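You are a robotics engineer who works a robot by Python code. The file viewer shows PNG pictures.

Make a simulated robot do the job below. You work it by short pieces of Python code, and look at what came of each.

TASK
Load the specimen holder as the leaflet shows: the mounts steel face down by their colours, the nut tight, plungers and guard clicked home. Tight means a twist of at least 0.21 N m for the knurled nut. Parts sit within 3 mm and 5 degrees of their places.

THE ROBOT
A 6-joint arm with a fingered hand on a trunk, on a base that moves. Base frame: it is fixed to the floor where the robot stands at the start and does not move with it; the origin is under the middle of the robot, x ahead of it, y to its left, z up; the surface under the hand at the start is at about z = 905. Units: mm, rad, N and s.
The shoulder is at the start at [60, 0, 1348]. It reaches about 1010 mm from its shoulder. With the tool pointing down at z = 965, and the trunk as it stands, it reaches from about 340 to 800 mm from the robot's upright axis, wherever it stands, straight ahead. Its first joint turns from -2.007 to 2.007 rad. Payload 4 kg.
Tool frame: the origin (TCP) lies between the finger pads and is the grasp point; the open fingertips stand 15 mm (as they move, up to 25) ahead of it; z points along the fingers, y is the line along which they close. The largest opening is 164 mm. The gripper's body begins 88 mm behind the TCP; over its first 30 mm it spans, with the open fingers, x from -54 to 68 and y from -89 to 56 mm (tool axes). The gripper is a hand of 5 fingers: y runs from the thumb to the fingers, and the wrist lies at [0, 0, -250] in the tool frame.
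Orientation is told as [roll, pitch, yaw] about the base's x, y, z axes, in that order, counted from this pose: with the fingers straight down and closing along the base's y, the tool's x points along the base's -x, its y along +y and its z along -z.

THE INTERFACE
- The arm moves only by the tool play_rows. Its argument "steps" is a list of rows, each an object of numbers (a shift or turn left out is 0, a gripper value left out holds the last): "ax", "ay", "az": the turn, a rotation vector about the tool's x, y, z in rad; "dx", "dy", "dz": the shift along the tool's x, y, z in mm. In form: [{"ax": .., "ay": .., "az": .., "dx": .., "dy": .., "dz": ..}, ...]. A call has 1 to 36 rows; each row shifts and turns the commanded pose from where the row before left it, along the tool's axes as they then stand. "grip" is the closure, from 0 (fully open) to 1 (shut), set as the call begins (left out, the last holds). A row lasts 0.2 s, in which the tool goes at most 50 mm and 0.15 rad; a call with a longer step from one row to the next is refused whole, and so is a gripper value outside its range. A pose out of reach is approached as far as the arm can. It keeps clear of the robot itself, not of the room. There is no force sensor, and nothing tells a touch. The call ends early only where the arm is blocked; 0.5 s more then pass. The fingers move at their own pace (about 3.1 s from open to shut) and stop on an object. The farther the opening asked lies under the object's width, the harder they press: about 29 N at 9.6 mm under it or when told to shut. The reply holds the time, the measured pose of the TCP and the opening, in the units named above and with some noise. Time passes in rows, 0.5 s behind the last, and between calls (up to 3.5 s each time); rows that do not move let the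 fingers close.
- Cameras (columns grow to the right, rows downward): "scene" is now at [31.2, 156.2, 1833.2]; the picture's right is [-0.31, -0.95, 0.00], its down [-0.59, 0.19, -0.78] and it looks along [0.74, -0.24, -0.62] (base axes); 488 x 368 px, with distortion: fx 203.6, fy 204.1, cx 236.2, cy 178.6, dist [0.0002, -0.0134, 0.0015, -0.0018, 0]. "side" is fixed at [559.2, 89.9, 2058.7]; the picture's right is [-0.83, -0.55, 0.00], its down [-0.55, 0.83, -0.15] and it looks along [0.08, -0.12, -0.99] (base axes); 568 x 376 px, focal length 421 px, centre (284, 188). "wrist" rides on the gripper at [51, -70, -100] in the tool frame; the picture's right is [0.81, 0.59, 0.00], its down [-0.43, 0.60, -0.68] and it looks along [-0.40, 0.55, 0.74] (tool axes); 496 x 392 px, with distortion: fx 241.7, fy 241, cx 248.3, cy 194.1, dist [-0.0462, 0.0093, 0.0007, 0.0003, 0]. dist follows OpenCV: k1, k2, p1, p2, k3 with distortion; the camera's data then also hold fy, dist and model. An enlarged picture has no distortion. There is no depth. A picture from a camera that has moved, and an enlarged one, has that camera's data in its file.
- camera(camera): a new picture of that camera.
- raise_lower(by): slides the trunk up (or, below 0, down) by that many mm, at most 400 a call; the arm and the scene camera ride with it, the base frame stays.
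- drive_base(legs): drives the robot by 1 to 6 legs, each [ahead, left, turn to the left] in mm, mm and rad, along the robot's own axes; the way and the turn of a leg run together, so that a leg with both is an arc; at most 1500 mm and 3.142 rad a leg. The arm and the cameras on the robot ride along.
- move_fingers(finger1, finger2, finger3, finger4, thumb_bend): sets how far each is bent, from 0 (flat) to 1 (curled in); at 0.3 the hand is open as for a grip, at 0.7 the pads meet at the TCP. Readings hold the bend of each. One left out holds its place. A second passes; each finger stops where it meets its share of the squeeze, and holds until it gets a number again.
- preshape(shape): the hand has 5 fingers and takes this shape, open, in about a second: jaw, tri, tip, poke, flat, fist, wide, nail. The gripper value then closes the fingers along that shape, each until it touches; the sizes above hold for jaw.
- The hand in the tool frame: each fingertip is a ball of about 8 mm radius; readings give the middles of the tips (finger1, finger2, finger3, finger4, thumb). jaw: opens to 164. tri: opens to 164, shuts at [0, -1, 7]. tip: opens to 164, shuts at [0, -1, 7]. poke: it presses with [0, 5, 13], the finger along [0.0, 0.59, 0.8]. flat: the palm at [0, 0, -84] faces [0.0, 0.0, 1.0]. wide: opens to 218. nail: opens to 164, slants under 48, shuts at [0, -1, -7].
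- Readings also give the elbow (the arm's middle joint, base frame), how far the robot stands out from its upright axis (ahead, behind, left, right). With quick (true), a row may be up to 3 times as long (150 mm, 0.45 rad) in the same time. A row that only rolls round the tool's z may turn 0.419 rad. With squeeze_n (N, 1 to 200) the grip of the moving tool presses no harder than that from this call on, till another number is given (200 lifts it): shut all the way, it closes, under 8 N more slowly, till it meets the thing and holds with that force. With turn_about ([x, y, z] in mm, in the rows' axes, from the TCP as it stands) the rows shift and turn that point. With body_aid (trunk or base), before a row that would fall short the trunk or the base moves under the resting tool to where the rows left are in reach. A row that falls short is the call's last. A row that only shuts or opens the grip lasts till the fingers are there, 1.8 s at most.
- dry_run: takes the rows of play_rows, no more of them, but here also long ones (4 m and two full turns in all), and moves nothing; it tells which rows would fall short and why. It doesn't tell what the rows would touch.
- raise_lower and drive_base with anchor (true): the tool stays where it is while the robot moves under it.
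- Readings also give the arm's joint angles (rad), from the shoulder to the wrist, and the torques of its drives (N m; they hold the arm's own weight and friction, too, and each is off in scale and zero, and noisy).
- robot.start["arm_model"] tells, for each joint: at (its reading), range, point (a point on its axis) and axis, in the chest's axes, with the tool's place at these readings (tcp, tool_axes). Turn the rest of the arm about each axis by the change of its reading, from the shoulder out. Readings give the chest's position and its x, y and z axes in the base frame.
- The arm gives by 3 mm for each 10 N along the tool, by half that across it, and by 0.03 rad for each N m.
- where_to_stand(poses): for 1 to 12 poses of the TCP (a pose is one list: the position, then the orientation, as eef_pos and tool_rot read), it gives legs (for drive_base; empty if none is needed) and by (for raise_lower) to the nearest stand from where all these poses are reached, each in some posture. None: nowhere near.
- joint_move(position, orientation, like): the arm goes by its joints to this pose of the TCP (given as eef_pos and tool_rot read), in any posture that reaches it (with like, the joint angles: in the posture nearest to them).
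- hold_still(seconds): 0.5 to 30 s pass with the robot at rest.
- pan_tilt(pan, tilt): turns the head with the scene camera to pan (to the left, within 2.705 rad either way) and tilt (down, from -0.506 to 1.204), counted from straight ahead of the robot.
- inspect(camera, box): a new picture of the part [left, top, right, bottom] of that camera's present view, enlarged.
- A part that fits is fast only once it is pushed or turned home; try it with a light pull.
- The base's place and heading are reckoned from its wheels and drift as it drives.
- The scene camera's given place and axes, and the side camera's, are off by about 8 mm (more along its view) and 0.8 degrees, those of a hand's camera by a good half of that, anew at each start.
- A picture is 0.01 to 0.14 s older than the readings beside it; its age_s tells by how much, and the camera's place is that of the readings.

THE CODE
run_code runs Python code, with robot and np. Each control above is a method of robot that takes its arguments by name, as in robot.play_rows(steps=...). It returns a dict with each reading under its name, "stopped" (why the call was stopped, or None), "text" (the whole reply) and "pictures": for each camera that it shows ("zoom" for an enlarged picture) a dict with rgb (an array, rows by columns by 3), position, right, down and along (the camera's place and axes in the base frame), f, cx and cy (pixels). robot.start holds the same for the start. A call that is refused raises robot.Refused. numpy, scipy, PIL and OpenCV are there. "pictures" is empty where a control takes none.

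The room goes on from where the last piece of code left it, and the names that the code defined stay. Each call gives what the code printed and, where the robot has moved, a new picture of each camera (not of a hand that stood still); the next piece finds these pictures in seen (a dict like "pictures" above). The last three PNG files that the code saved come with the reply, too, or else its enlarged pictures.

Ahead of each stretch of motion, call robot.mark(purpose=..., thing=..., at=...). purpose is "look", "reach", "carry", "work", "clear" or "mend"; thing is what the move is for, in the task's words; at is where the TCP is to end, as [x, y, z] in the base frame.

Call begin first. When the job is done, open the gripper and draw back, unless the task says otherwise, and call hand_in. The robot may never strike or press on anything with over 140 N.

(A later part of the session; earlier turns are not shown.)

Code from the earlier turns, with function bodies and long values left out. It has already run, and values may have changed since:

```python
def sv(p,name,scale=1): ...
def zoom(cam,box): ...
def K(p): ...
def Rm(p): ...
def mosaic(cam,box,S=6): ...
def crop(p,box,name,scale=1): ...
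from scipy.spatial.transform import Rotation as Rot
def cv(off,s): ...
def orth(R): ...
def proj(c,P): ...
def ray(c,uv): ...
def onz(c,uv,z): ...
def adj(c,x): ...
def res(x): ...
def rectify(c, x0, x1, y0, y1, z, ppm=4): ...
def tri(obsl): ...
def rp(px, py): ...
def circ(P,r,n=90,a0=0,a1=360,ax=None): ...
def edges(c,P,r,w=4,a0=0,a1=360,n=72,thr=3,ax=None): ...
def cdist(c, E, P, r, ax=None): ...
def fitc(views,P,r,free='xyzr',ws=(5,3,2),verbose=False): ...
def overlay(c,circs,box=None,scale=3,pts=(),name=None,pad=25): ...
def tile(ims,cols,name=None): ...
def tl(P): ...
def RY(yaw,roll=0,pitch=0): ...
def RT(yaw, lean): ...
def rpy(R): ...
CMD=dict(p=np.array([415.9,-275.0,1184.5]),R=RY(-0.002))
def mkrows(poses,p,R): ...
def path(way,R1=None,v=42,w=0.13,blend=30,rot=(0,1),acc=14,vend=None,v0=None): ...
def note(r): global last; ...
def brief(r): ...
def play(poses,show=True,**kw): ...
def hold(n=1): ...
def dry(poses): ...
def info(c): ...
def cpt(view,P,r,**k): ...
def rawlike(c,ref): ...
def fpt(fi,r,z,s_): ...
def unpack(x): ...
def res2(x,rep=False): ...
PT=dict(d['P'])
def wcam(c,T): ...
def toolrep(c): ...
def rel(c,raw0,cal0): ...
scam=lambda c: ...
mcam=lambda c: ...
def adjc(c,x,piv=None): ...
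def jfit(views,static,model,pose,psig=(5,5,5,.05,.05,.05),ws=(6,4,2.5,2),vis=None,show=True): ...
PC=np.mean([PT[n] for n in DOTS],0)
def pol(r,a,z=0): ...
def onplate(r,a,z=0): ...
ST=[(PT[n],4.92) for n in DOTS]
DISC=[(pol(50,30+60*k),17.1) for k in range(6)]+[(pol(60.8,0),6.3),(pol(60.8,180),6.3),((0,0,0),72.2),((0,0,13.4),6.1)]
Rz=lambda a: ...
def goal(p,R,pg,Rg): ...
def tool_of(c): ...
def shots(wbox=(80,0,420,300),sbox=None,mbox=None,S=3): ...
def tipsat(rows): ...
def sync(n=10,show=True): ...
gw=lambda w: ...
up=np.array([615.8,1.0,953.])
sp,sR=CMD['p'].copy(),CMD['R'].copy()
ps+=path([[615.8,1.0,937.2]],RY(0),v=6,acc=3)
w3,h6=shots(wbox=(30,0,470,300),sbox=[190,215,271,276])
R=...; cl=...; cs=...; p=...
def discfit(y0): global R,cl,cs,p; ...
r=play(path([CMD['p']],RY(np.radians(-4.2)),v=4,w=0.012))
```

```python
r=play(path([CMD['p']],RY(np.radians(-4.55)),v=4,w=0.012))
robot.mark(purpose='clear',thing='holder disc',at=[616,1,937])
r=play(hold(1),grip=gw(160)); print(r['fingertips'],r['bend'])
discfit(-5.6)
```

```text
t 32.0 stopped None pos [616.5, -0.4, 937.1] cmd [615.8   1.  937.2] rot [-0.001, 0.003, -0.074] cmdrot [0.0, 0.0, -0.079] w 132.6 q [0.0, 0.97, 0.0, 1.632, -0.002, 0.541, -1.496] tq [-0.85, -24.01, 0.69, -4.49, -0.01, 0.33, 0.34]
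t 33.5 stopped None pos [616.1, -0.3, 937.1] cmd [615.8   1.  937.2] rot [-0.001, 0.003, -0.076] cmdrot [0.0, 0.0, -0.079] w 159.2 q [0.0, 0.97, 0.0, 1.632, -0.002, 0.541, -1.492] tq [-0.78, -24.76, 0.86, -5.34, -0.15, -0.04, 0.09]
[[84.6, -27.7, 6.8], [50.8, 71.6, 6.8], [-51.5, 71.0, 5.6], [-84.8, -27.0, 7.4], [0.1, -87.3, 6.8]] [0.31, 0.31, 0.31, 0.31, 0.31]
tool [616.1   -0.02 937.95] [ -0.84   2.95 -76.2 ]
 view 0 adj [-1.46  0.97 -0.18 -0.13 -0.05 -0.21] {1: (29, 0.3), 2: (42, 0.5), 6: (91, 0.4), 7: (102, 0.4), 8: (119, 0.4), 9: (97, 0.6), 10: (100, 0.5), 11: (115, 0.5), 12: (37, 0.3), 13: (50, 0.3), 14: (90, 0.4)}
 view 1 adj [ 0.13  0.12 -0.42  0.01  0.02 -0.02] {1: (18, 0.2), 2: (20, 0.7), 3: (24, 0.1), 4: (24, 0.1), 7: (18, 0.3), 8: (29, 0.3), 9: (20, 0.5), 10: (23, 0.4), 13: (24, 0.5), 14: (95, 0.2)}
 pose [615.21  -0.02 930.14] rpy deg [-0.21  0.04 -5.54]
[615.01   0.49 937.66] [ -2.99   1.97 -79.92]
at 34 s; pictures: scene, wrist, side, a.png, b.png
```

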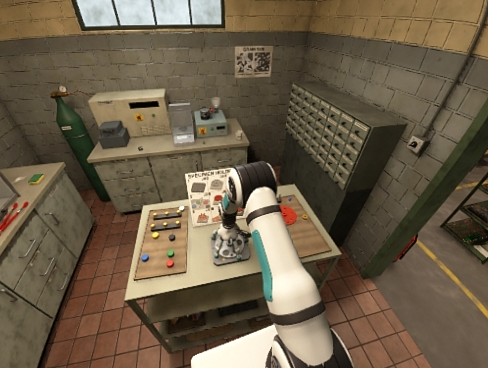

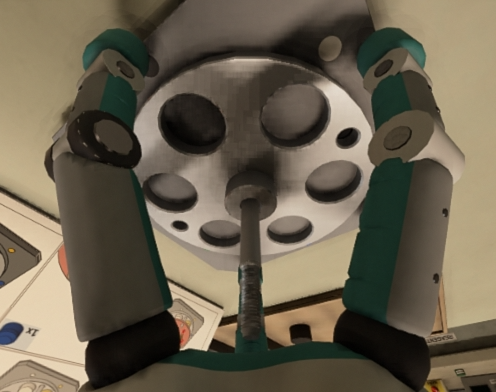

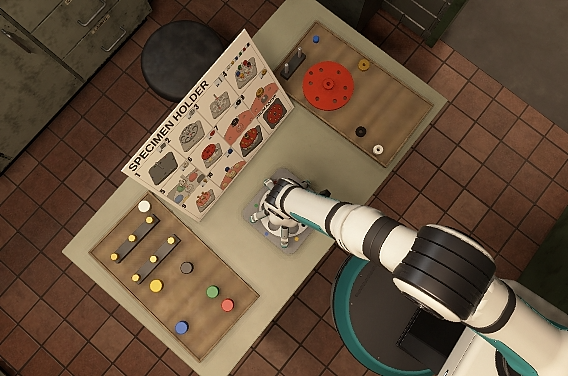

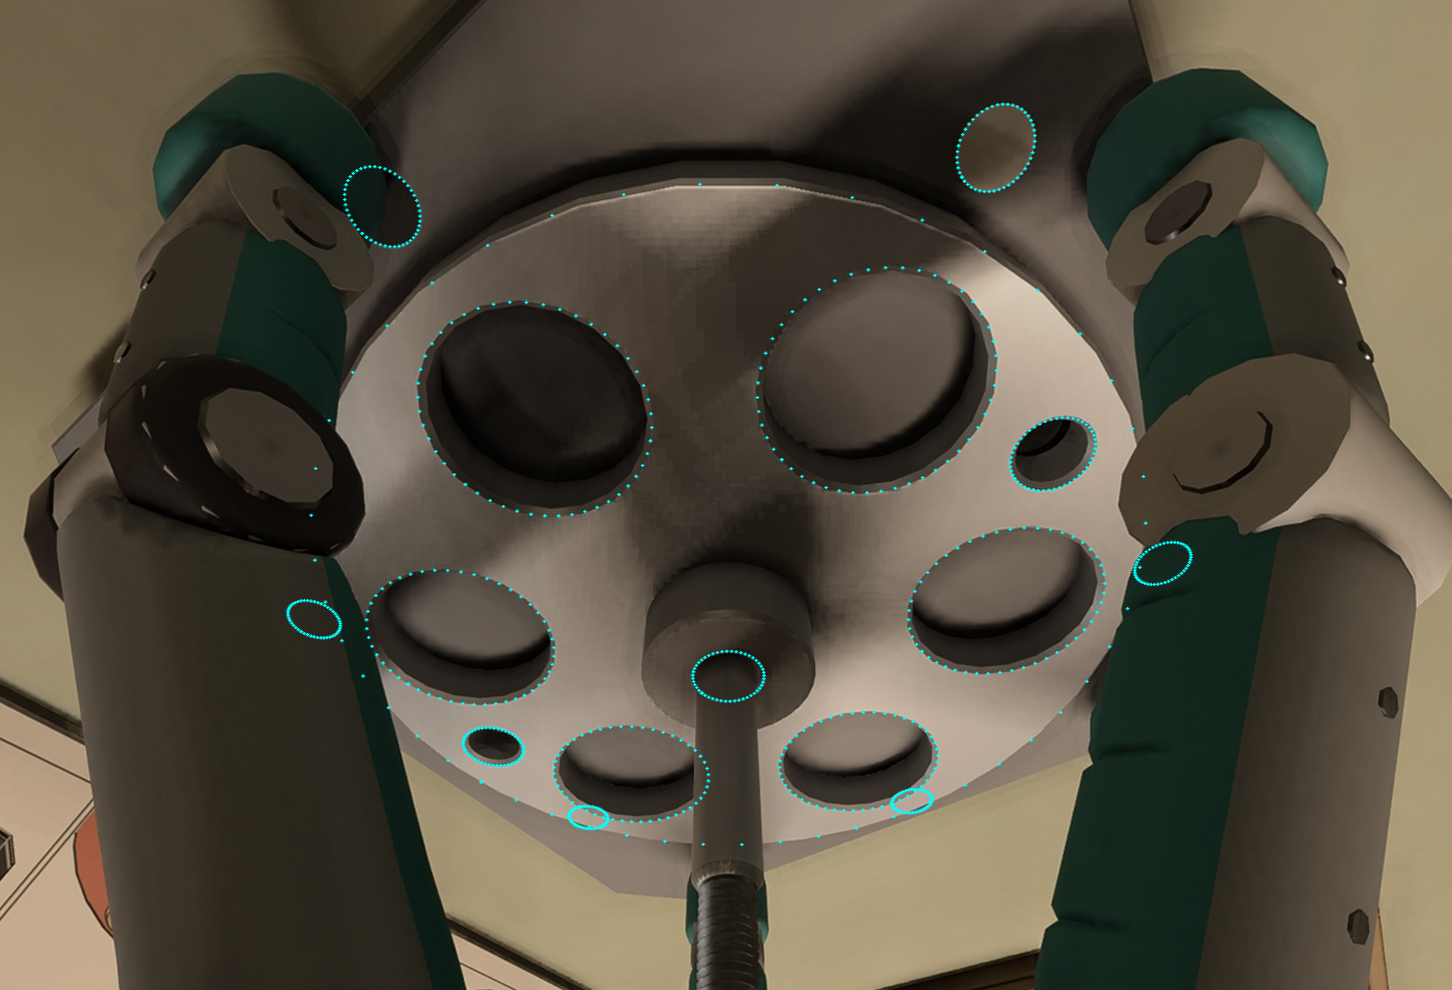

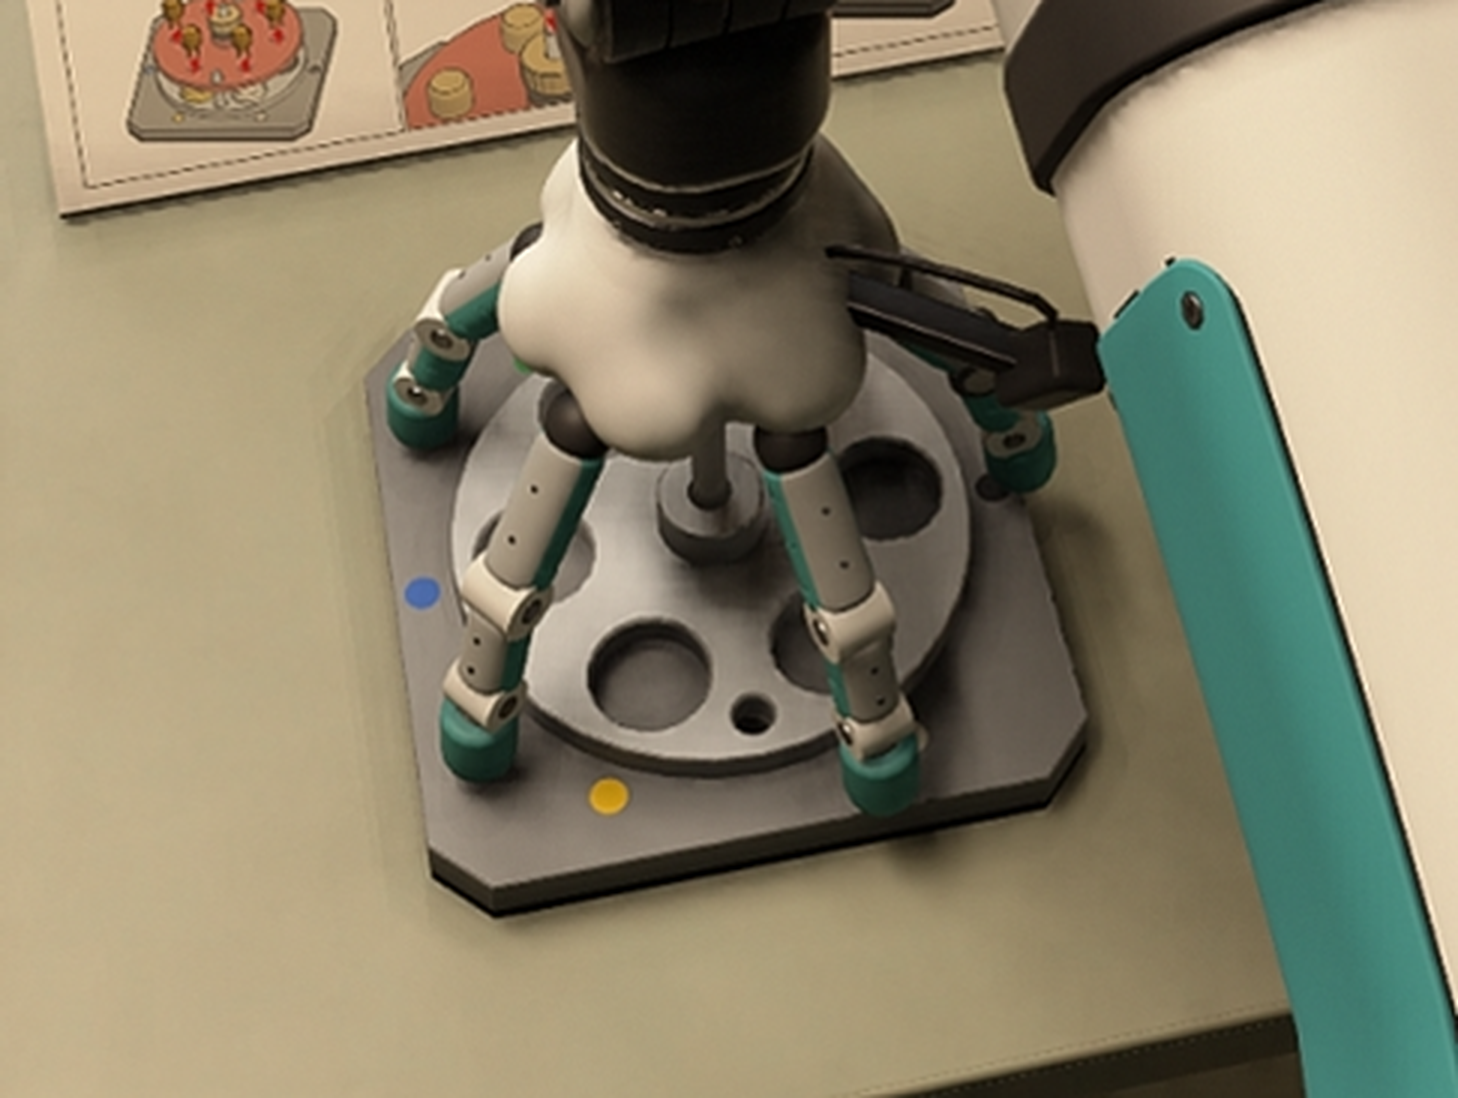

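```python
DP=(p.copy(),np.radians(-5.54))
robot.mark(purpose='clear',thing='holder disc',at=[600,-200,1075])
r=play(path([[615.8,1,1075],[600,-200,1075]],RY(0),v=45,acc=14,blend=40,rot=(0.3,1)))
robot.mark(purpose='reach',thing='dowel',at=[724,-263,1075])
r=robot.drive_base(legs=[[124,-63,0]]); note(r); print(r['text'])
sync(14)
```

```text
t 36.7 stopped None pos [600.6, -198.4, 1074.7] cmd [ 600. -200. 1075.] rot [-0.002, -0.001, -0.007] cmdrot [0.0, 0.0, 0.0] w 159.3 q [0.354, 0.723, 0.0, 1.642, -0.002, 0.773, -1.918] tq [-0.9, -23.56, 0.78, -6.72, -0.19, -0.05, 0.14]
time_s: 38.6
eef_pos: [724.7, -264.0, 1073.8]
tool_rot: [-0.001, 0.0, -0.007]
grip_width: 159.3
shape: jaw
bend: [0.31, 0.31, 0.31, 0.31, 0.31]
fingertips: [[84.6, -27.7, 6.8], [50.8, 71.6, 6.8], [-51.5, 71.0, 5.6], [-84.8, -27.0, 7.4], [0.1, -87.3, 6.8]]
joint angles: [0.354, 0.724, 0.0, 1.641, -0.002, 0.775, -1.918]
joint torques: [-0.56, -24.2, 0.78, -6.39, -0.09, -0.13, 0.04]
elbow: [427.3, -158.0, 1587.6]
trunk travel left (down, up): [-876.0, 114.0]
robot x, y, heading: [122.8, -62.2, -0.004]
stands out: [696.0, 341.0, 318.0, 319.0]
chest position: [126.5, -64.1, 1347.3]
chest axes: [[1.0, -0.0019, -0.0022], [0.0019, 1.0, 0.0001], [0.0022, -0.0002, 1.0]]
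head pan, tilt: [-0.314, 0.67]
sync [ 724.25 -264.8  1074.51] [-1.69 -1.33 -7.36] was [ 600. -200. 1075.] [0. 0. 0.] rms 0.54 14
at 39 s; pictures: scene, wrist, side
```

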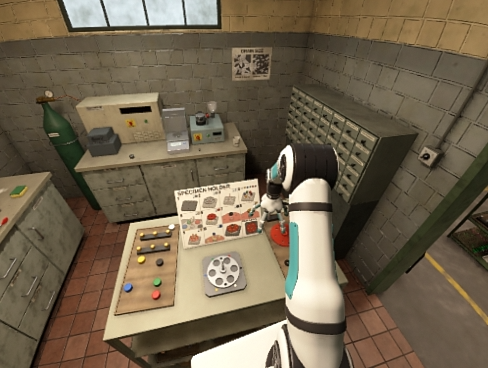

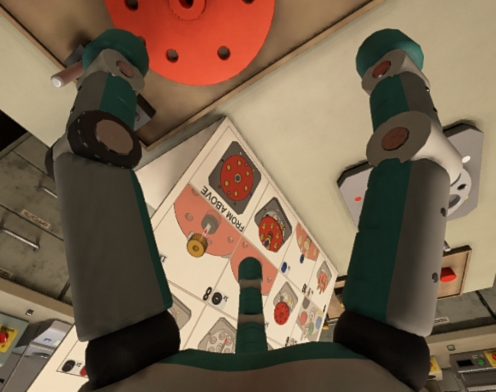

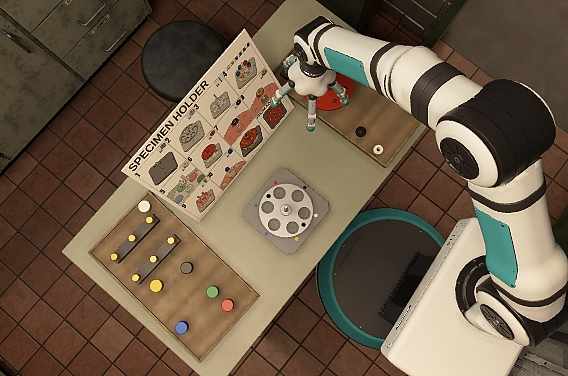

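```python
RED=[(PT['r%d'%i],5.6) for i in range(1,9)]
w4=wcam(mosaic('wrist',[0,0,496,300],S=3),(CMD['p'],CMD['R']))
h6=scam(mosaic('scene',[115,205,320,310]))
h7=mcam(mosaic('side',[240,165,334,255]))
sv(h6,'b.png',1.3)
TOPS=[(PT[n],14.6) for n in ['mr','mg','mb','my','mk','mw']]
cs,p,R,cl=jfit([(h6,4,.004),(h7,.05,.0001)],ST+TOPS,DISC,(DP[0],Rz(DP[1])),ws=(8,5,3,2))
DP=(p.copy(),Rot.from_matrix(R).as_euler('xyz')[2]); h6=cs[0]
overlay(cs[1],cl[:6]+cl[12:],scale=2.5,name='c.png')
overlay(w4,[np.r_[P,r_] for P,r_ in RED+ST]+[np.r_[PT['dow1'],3.5],np.r_[PT['dow2'],3.5]],box=[0,0,1488,900],scale=1,name='a.png');
```

```text
view 0 adj [ 0.2   3.3  -1.87 -0.1   0.04 -0.06] {0: (24, 0.2), 1: (23, 0.1), 2: (24, 0.1), 3: (24, 0.2), 4: (24, 0.2), 5: (24, 0.4), 6: (26, 0.2), 7: (24, 0.5), 8: (24, 0.8), 9: (19, 0.6), 10: (22, 0.5), 11: (19, 0.5), 12: (30, 0.4), 13: (31, 0.3), 14: (31, 0.3), 15: (31, 0.3), 16: (30, 0.4), 17: (30, 0.5), 18: (24, 0.5), 19: (24, 0.4), 20: (120, 0.2), 21: (21, 0.4)}
 view 1 adj [-0.12  0.1  -0.01  0.03  0.03 -0.  ] {0: (24, 0.2), 1: (24, 0.4), 2: (24, 0.2), 3: (24, 0.2), 4: (24, 0.3), 5: (24, 0.2), 12: (57, 0.2), 13: (57, 0.1), 14: (57, 0.2), 15: (57, 0.2), 16: (53, 0.2), 17: (55, 0.2), 18: (23, 0.3), 19: (23, 0.3), 20: (120, 0.2), 21: (21, 0.3)}
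 pose [615.32  -0.26 929.65] rpy deg [-0.32  0.11 -5.48]
at 39 s; pictures: b.png, c.png, a.png
```

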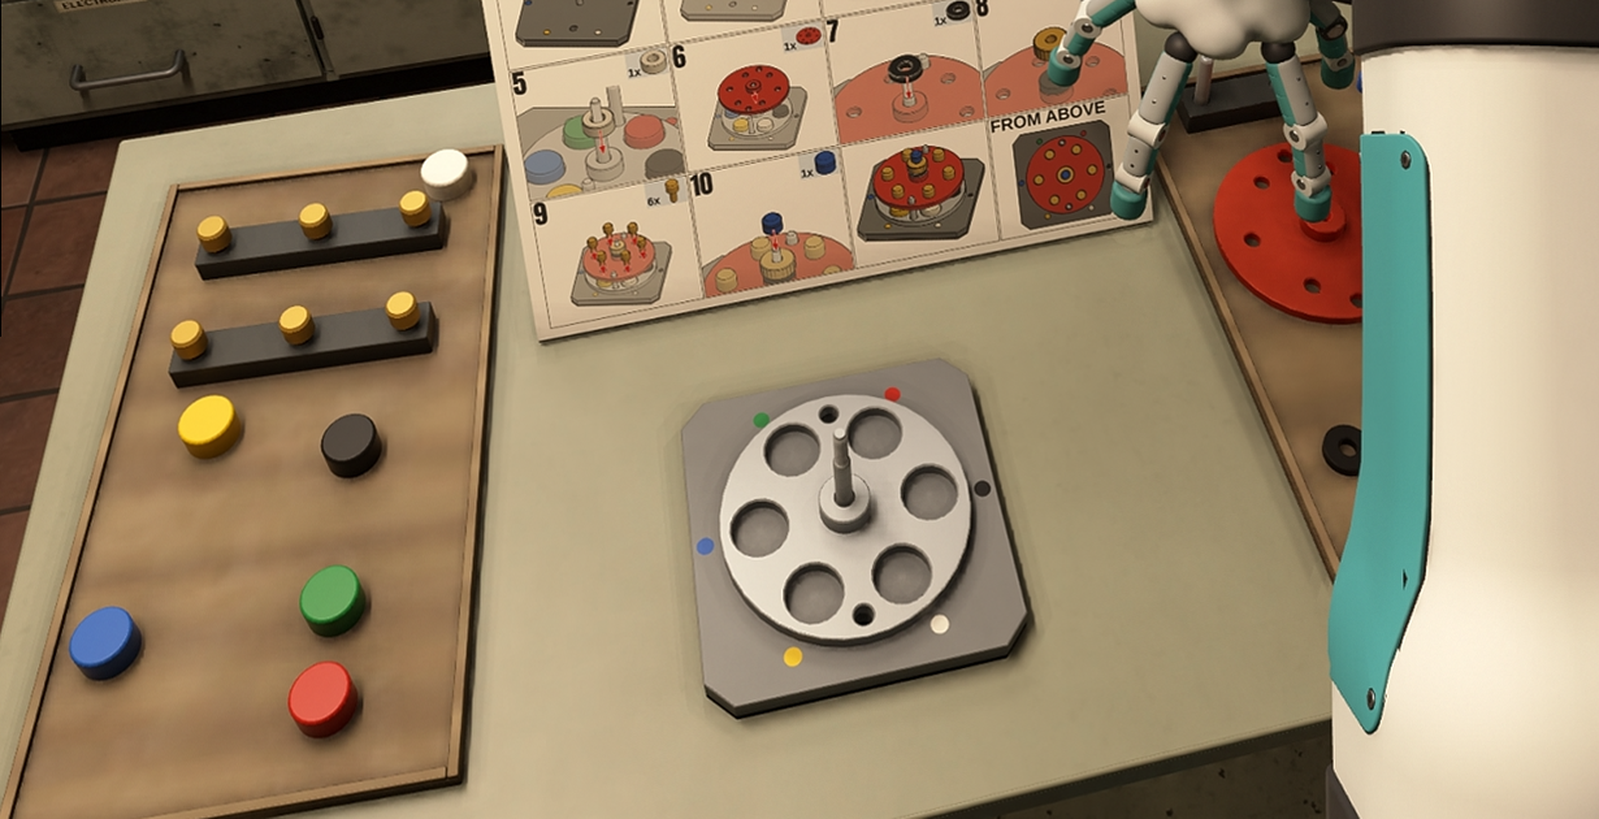

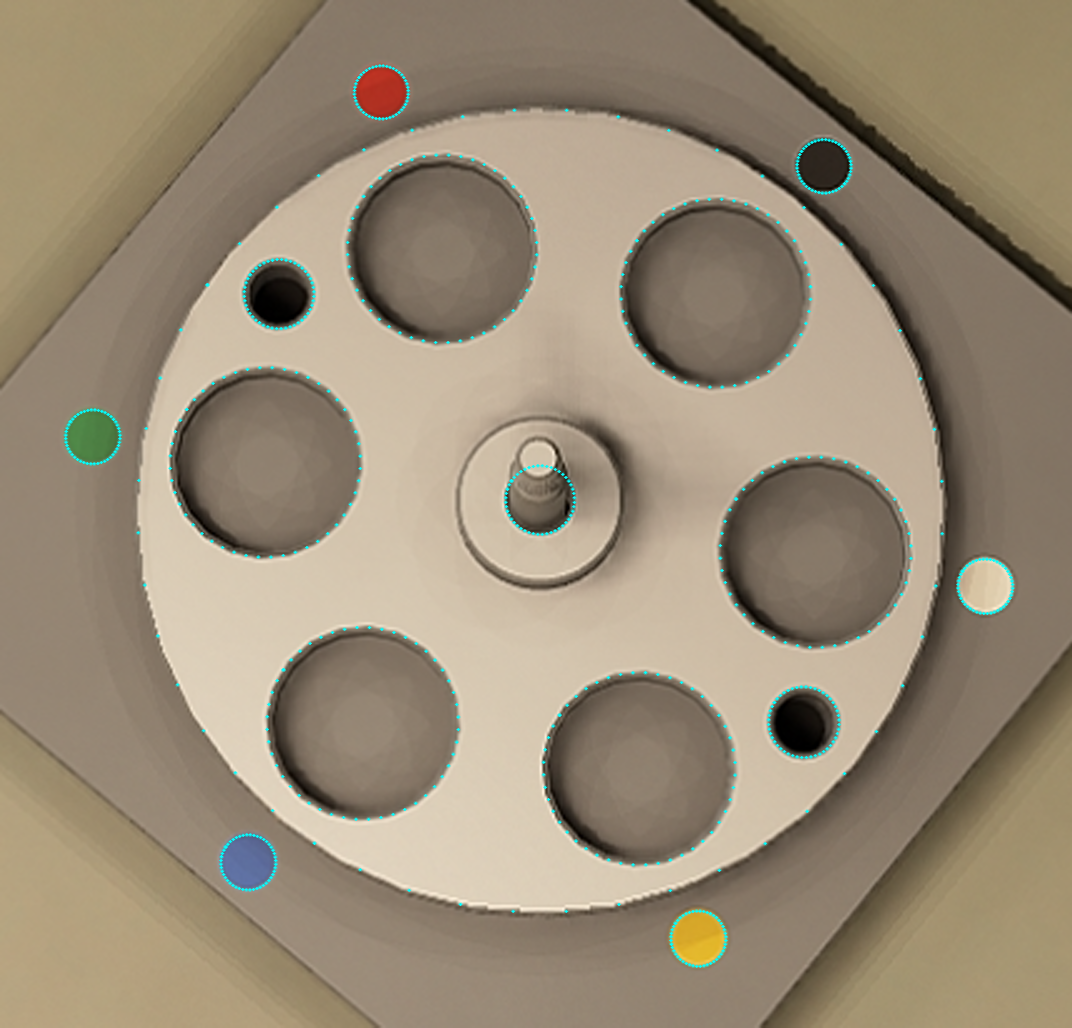

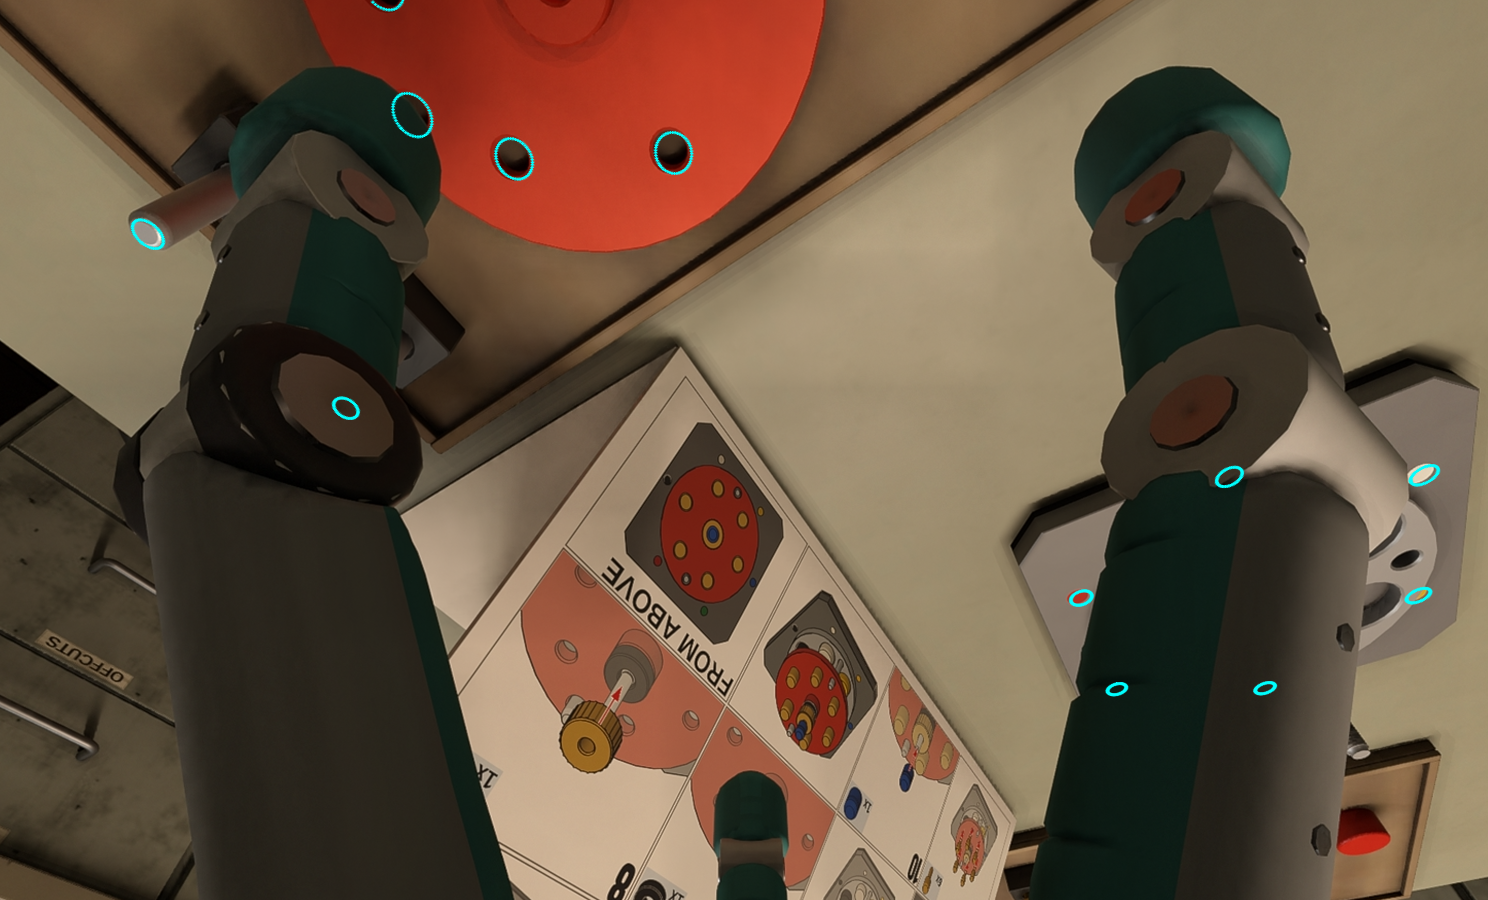

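```python
NOM=(np.zeros(3),np.eye(3))
def locate(c,static,sp=2,sr=.004,ws=(8,5,3,2),show=True):
    cs,_,_,cl=jfit([(c,sp,sr)],static,[],NOM,ws=ws,show=False); c2=cs[0]
    if show:
        rr={}
        for j,q in enumerate(static):
            e=edges(c2,np.array(q[0]),q[1],3,*(q[2:] or (0,360)),n=36)
            rr[j]=(len(e),round(float(np.median(np.abs(cdist(c2,e,q[0],q[1])))),1) if len(e) else None)
        print(' located: shift',c2['position']-c['position'],'turn',Rot.from_matrix(Rm(c2).T@Rm(c)).as_rotvec()*1000,rr)
    return c2,cl
c2,cl=locate(w4,[RED[6],RED[7],ST[0],ST[2],ST[3],(PT['dow2'],3.3)])
T=tool_of(c2); print(T[0],rpy(T[1])*1000)
CMD['p'],CMD['R']=T[0].copy(),RY(rpy(T[1])[2],*(0.5*rpy(T[1])[:2]))
tgt=np.r_[PT['dow2'][:2],1008]
ps=path([[745,-387,1060],tgt+[0,0,25],tgt],RY(0),v=26,acc=9,blend=60); print(len(ps),dry(ps+[(tgt-[0,0,40],RY(0))]))
robot.mark(purpose='reach',thing='dowel',at=(tgt-[0,0,35]).tolist())
r=play(ps,grip=gw(32),squeeze_n=12); print(r['fingertips'])
def wshot(box=(80,0,420,300),S=3): return wcam(mosaic('wrist',list(box),S=S),(CMD['p'],CMD['R']))
w4=wshot(box=(0,0,496,300))
overlay(w4,[np.r_[P,r_] for P,r_ in RED]+[np.r_[PT['dow1'],3.5],np.r_[PT['dow2'],3.5],np.r_[PT['dow2'][:2],931,5],np.r_[PT['cap'],6]],box=[0,0,1488,900],scale=1,name='a.png');
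```

```text
located: shift [-1.17  0.73  1.41] turn [-0.99  0.54 -0.96] {0: (33, 0.9), 1: (35, 1.3), 2: (36, 0.4), 3: (36, 0.4), 4: (20, 0.2), 5: (36, 0.6)}
[ 723.1  -264.23 1075.82] [-2.68 -0.8  -8.32]
11 every row is in reach
fingertips at the last pose, as now bent (base frame): [[746.0, -415.0, 960.0], [779.0, -315.0, 961.0], [882.0, -316.0, 961.0], [914.0, -414.0, 960.0], [830.0, -475.0, 960.0]]
t 41.2 stopped None pos [831.2, -387.1, 1007.0] cmd [ 828.8 -386.9 1008. ] rot [0.0, -0.002, 0.002] cmdrot [-0.0, 0.0, -0.0] w 38.0 q [0.464, 1.255, 0.0, 0.824, 0.002, 1.061, -2.04] tq [-0.7, -30.15, 0.77, -7.48, -0.18, -0.07, 0.11]
[[20.3, -6.6, 4.3], [13.1, 16.9, 5.0], [-12.5, 17.0, 4.7], [-20.6, -6.8, 4.6], [0.0, -28.1, 5.6]]
at 41 s; pictures: scene, wrist, side, a.png
```

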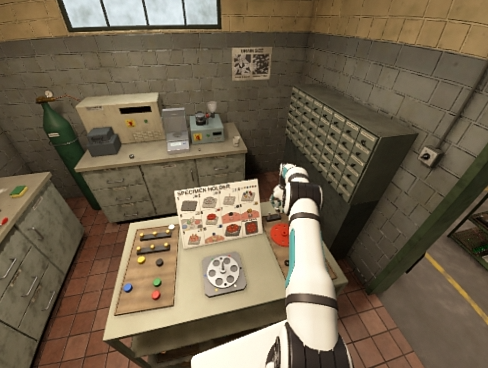

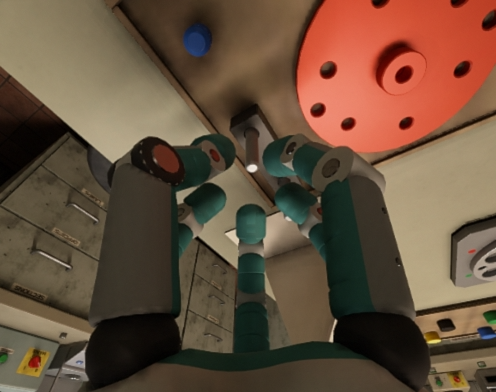

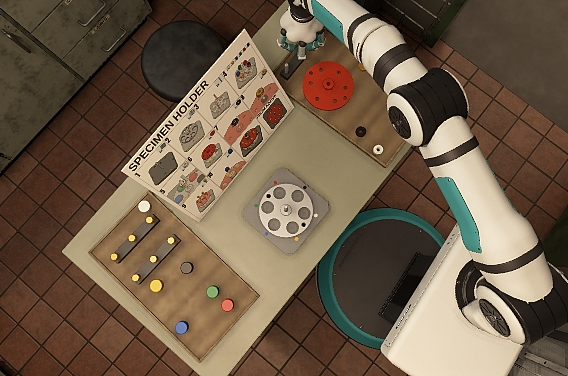

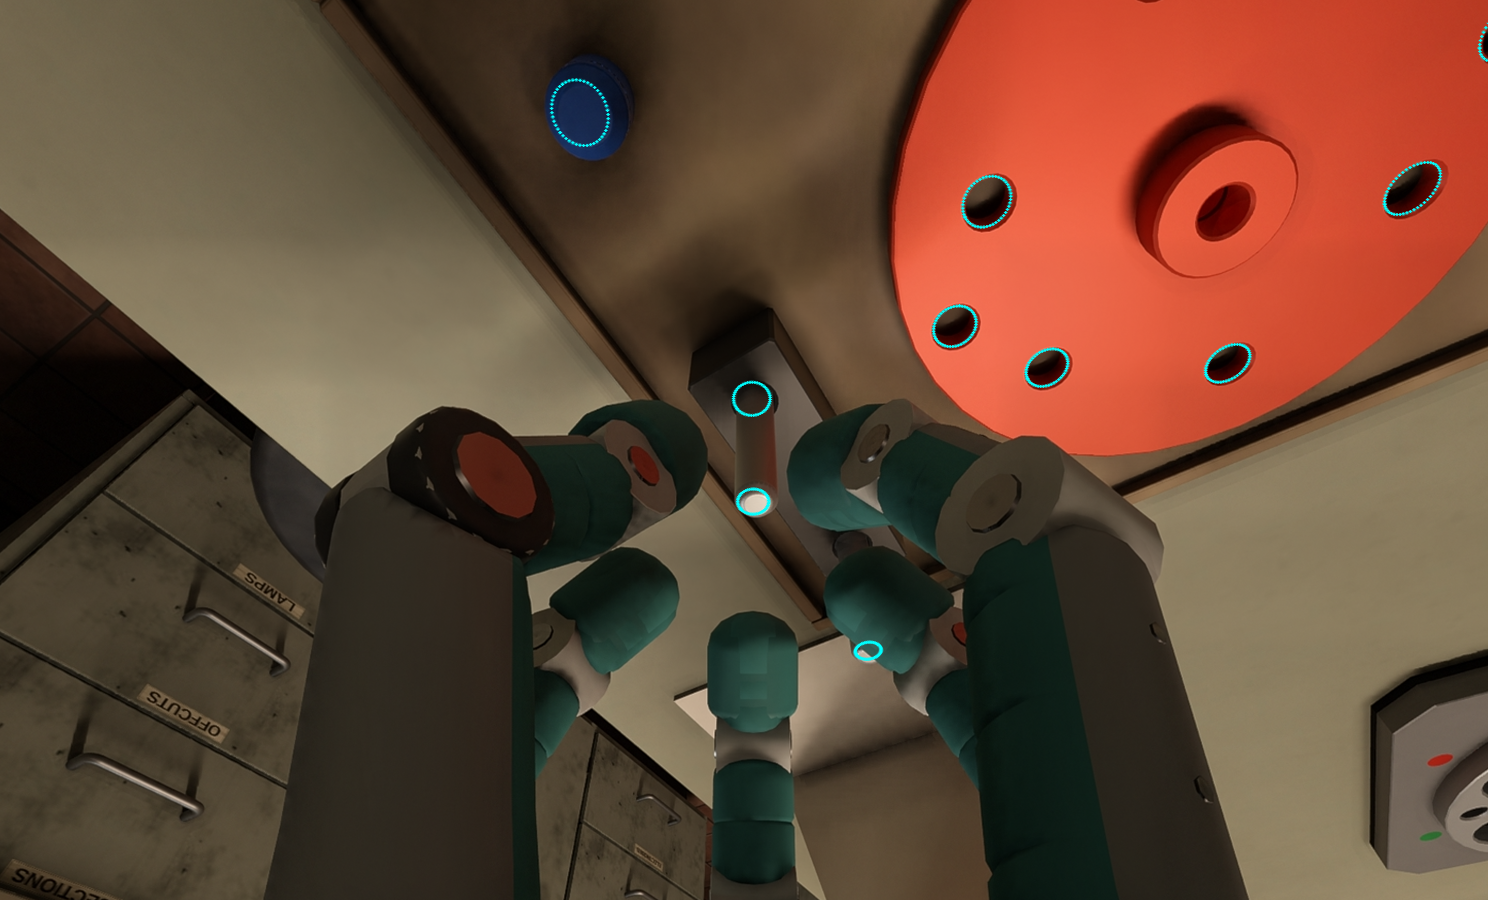

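```python
RED=[(PT['r%d'%i],6.1) for i in range(1,9)]
c2,cl=locate(w4,[RED[i] for i in (0,1,2,5,6,7)]+[ST[0],ST[5]],sp=1,sr=.002,ws=(4,3,2))
T=tool_of(c2); print(T[0],rpy(T[1])*1000)
x=fitc([c2],PT['dow2'],2.9,'xyr',ws=(3,2),verbose=True); print(x)
dlt=x[:2]-T[0][:2]; print(dlt)
tgt=np.r_[CMD['p'][:2]+dlt,971+CMD['p'][2]-T[0][2]]
r=play(path([tgt+[0,0,20],tgt],v=16,acc=7))
r=play(hold(1),grip=1.0,squeeze_n=12); print(r['fingertips'],r['bend'])
w4=wshot(); sv(w4,'a.png',1.3)
```

```text
located: shift [ 0.21 -0.25 -1.13] turn [1.13 0.07 2.07] {0: (36, 0.9), 1: (36, 1.1), 2: (0, None), 3: (33, 0.4), 4: (31, 0.5), 5: (36, 0.7), 6: (36, 0.2), 7: (36, 0.2)}
[ 828.86 -386.88 1006.96] [1.13 0.07 2.07]
n [62] med 0.35
[ 828.72 -386.44  977.76    3.23]
[-0.14  0.44]
t 42.3 stopped None pos [830.5, -386.7, 971.4] cmd [ 828.7 -386.4  972. ] rot [0.002, -0.002, 0.002] cmdrot [-0.0, 0.0, -0.0] w 31.8 q [0.463, 1.33, 0.0, 0.771, 0.002, 1.037, -2.039] tq [-0.69, -30.67, 0.78, -7.38, -0.13, -0.11, 0.06]
t 44.0 stopped None pos [830.4, -386.6, 971.5] cmd [ 828.7 -386.4  972. ] rot [0.0, -0.002, 0.002] cmdrot [-0.0, 0.0, -0.0] w 4.4 q [0.463, 1.33, 0.0, 0.773, 0.002, 1.035, -2.039] tq [-0.72, -30.65, 0.78, -7.31, -0.13, -0.12, 0.05]
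[[11.4, -4.2, 7.7], [7.3, 9.7, 7.2], [-6.4, 8.8, 6.9], [-9.7, -3.2, 9.5], [0.0, -9.9, 7.1]] [0.68, 0.68, 0.68, 0.67, 0.69]
at 44 s; pictures: scene, wrist, side, a.png
```

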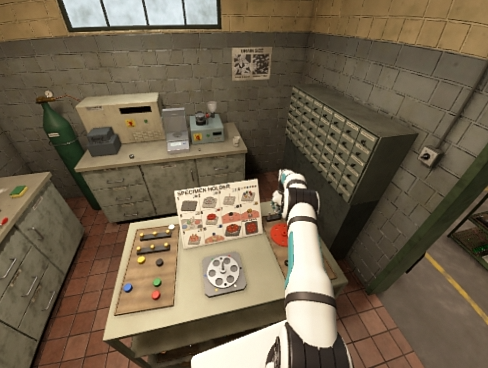

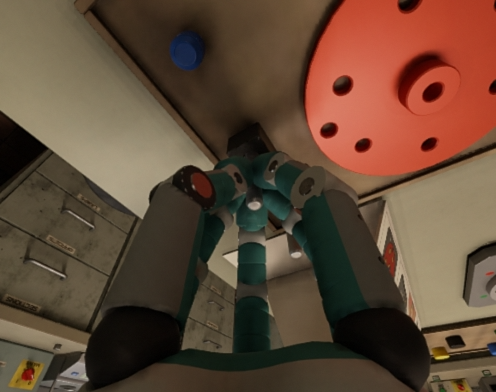

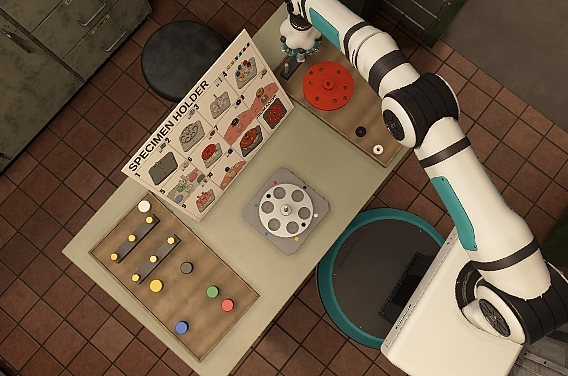

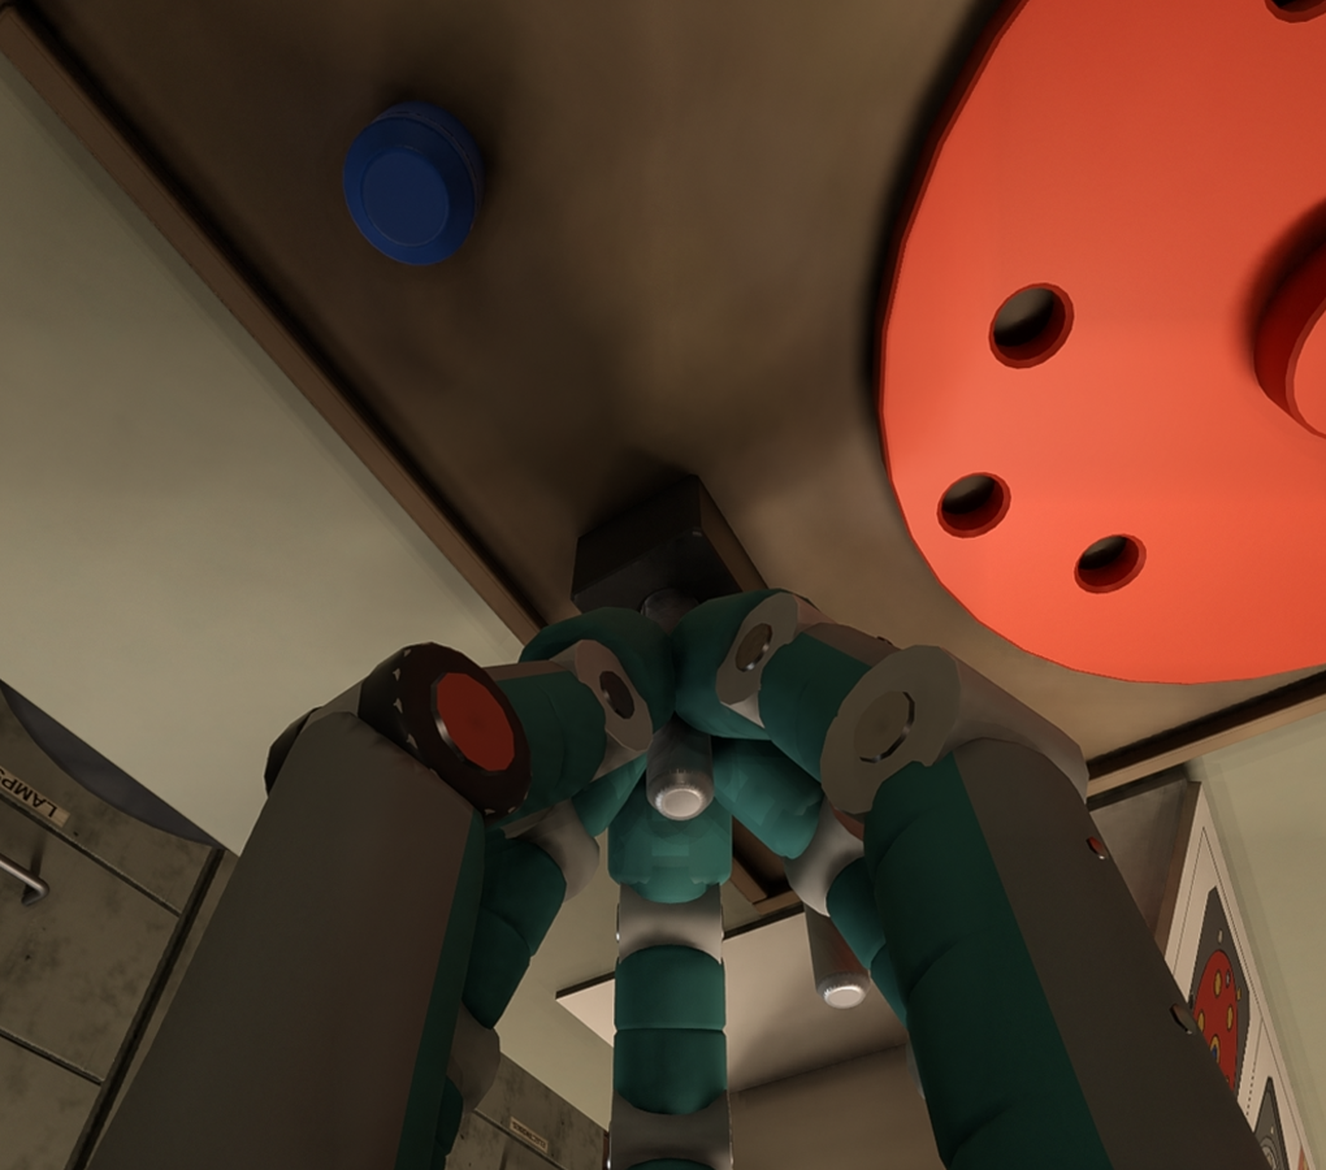

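```python
HF_=DP[0]+Rz(DP[1])@pol(60.8,0); HN_=DP[0]+Rz(DP[1])@pol(60.8,180); print(HF_,HN_,PT['hf'],PT['hn'])
hf=(HF_[:2]+PT['hf'][:2])/2; hn=(HN_[:2]+PT['hn'][:2])/2
robot.mark(purpose='carry',thing='dowel',at=[hf[0],hf[1],968])
a=CMD['p'].copy()
ps=path([np.r_[a[:2],1025],[740,-335,1030],np.r_[hf,1030],np.r_[hf,997]],RY(np.radians(12)),v=36,acc=8,blend=36,rot=(0.25,0.85)); print(len(ps))
r=play(ps); print(r['fingertips'],r['bend'])
def sshot(P,half=(40,30)):
    c=scam(robot.camera(camera='scene')['pictures']['scene']); u=proj(c,P)
    x0,y0=int(u[0]-half[0]),int(u[1]-half[1]); return scam(mosaic('scene',[x0,y0,x0+2*half[0]+1,y0+2*half[1]+1]))
w4=wshot(); h6=sshot(PC+[0,0,30])
sv(w4,'a.png',1.3); sv(h6,'b.png',3)
```

```text
[675.84  -6.07 929.65] [554.8    5.55 929.65] [676.13  -6.28 920.09] [555.24   5.87 919.93]
18
t 48.8 stopped None pos [677.8, -5.8, 996.8] cmd [676.   -6.2 997. ] rot [0.002, -0.004, 0.212] cmdrot [0.0, 0.0, 0.209] w 3.6 q [-0.117, 0.738, 0.0, 1.902, 0.002, 0.497, -1.67] tq [-0.55, -21.46, 0.86, -5.25, -0.1, 0.01, 0.04]
[[9.9, -2.3, 7.0], [6.5, 8.9, 7.6], [-5.6, 9.2, 6.1], [-9.3, -2.7, 6.6], [0.0, -9.9, 7.1]] [0.68, 0.68, 0.69, 0.69, 0.69]
at 49 s; pictures: scene, wrist, side, a.png, b.png
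```

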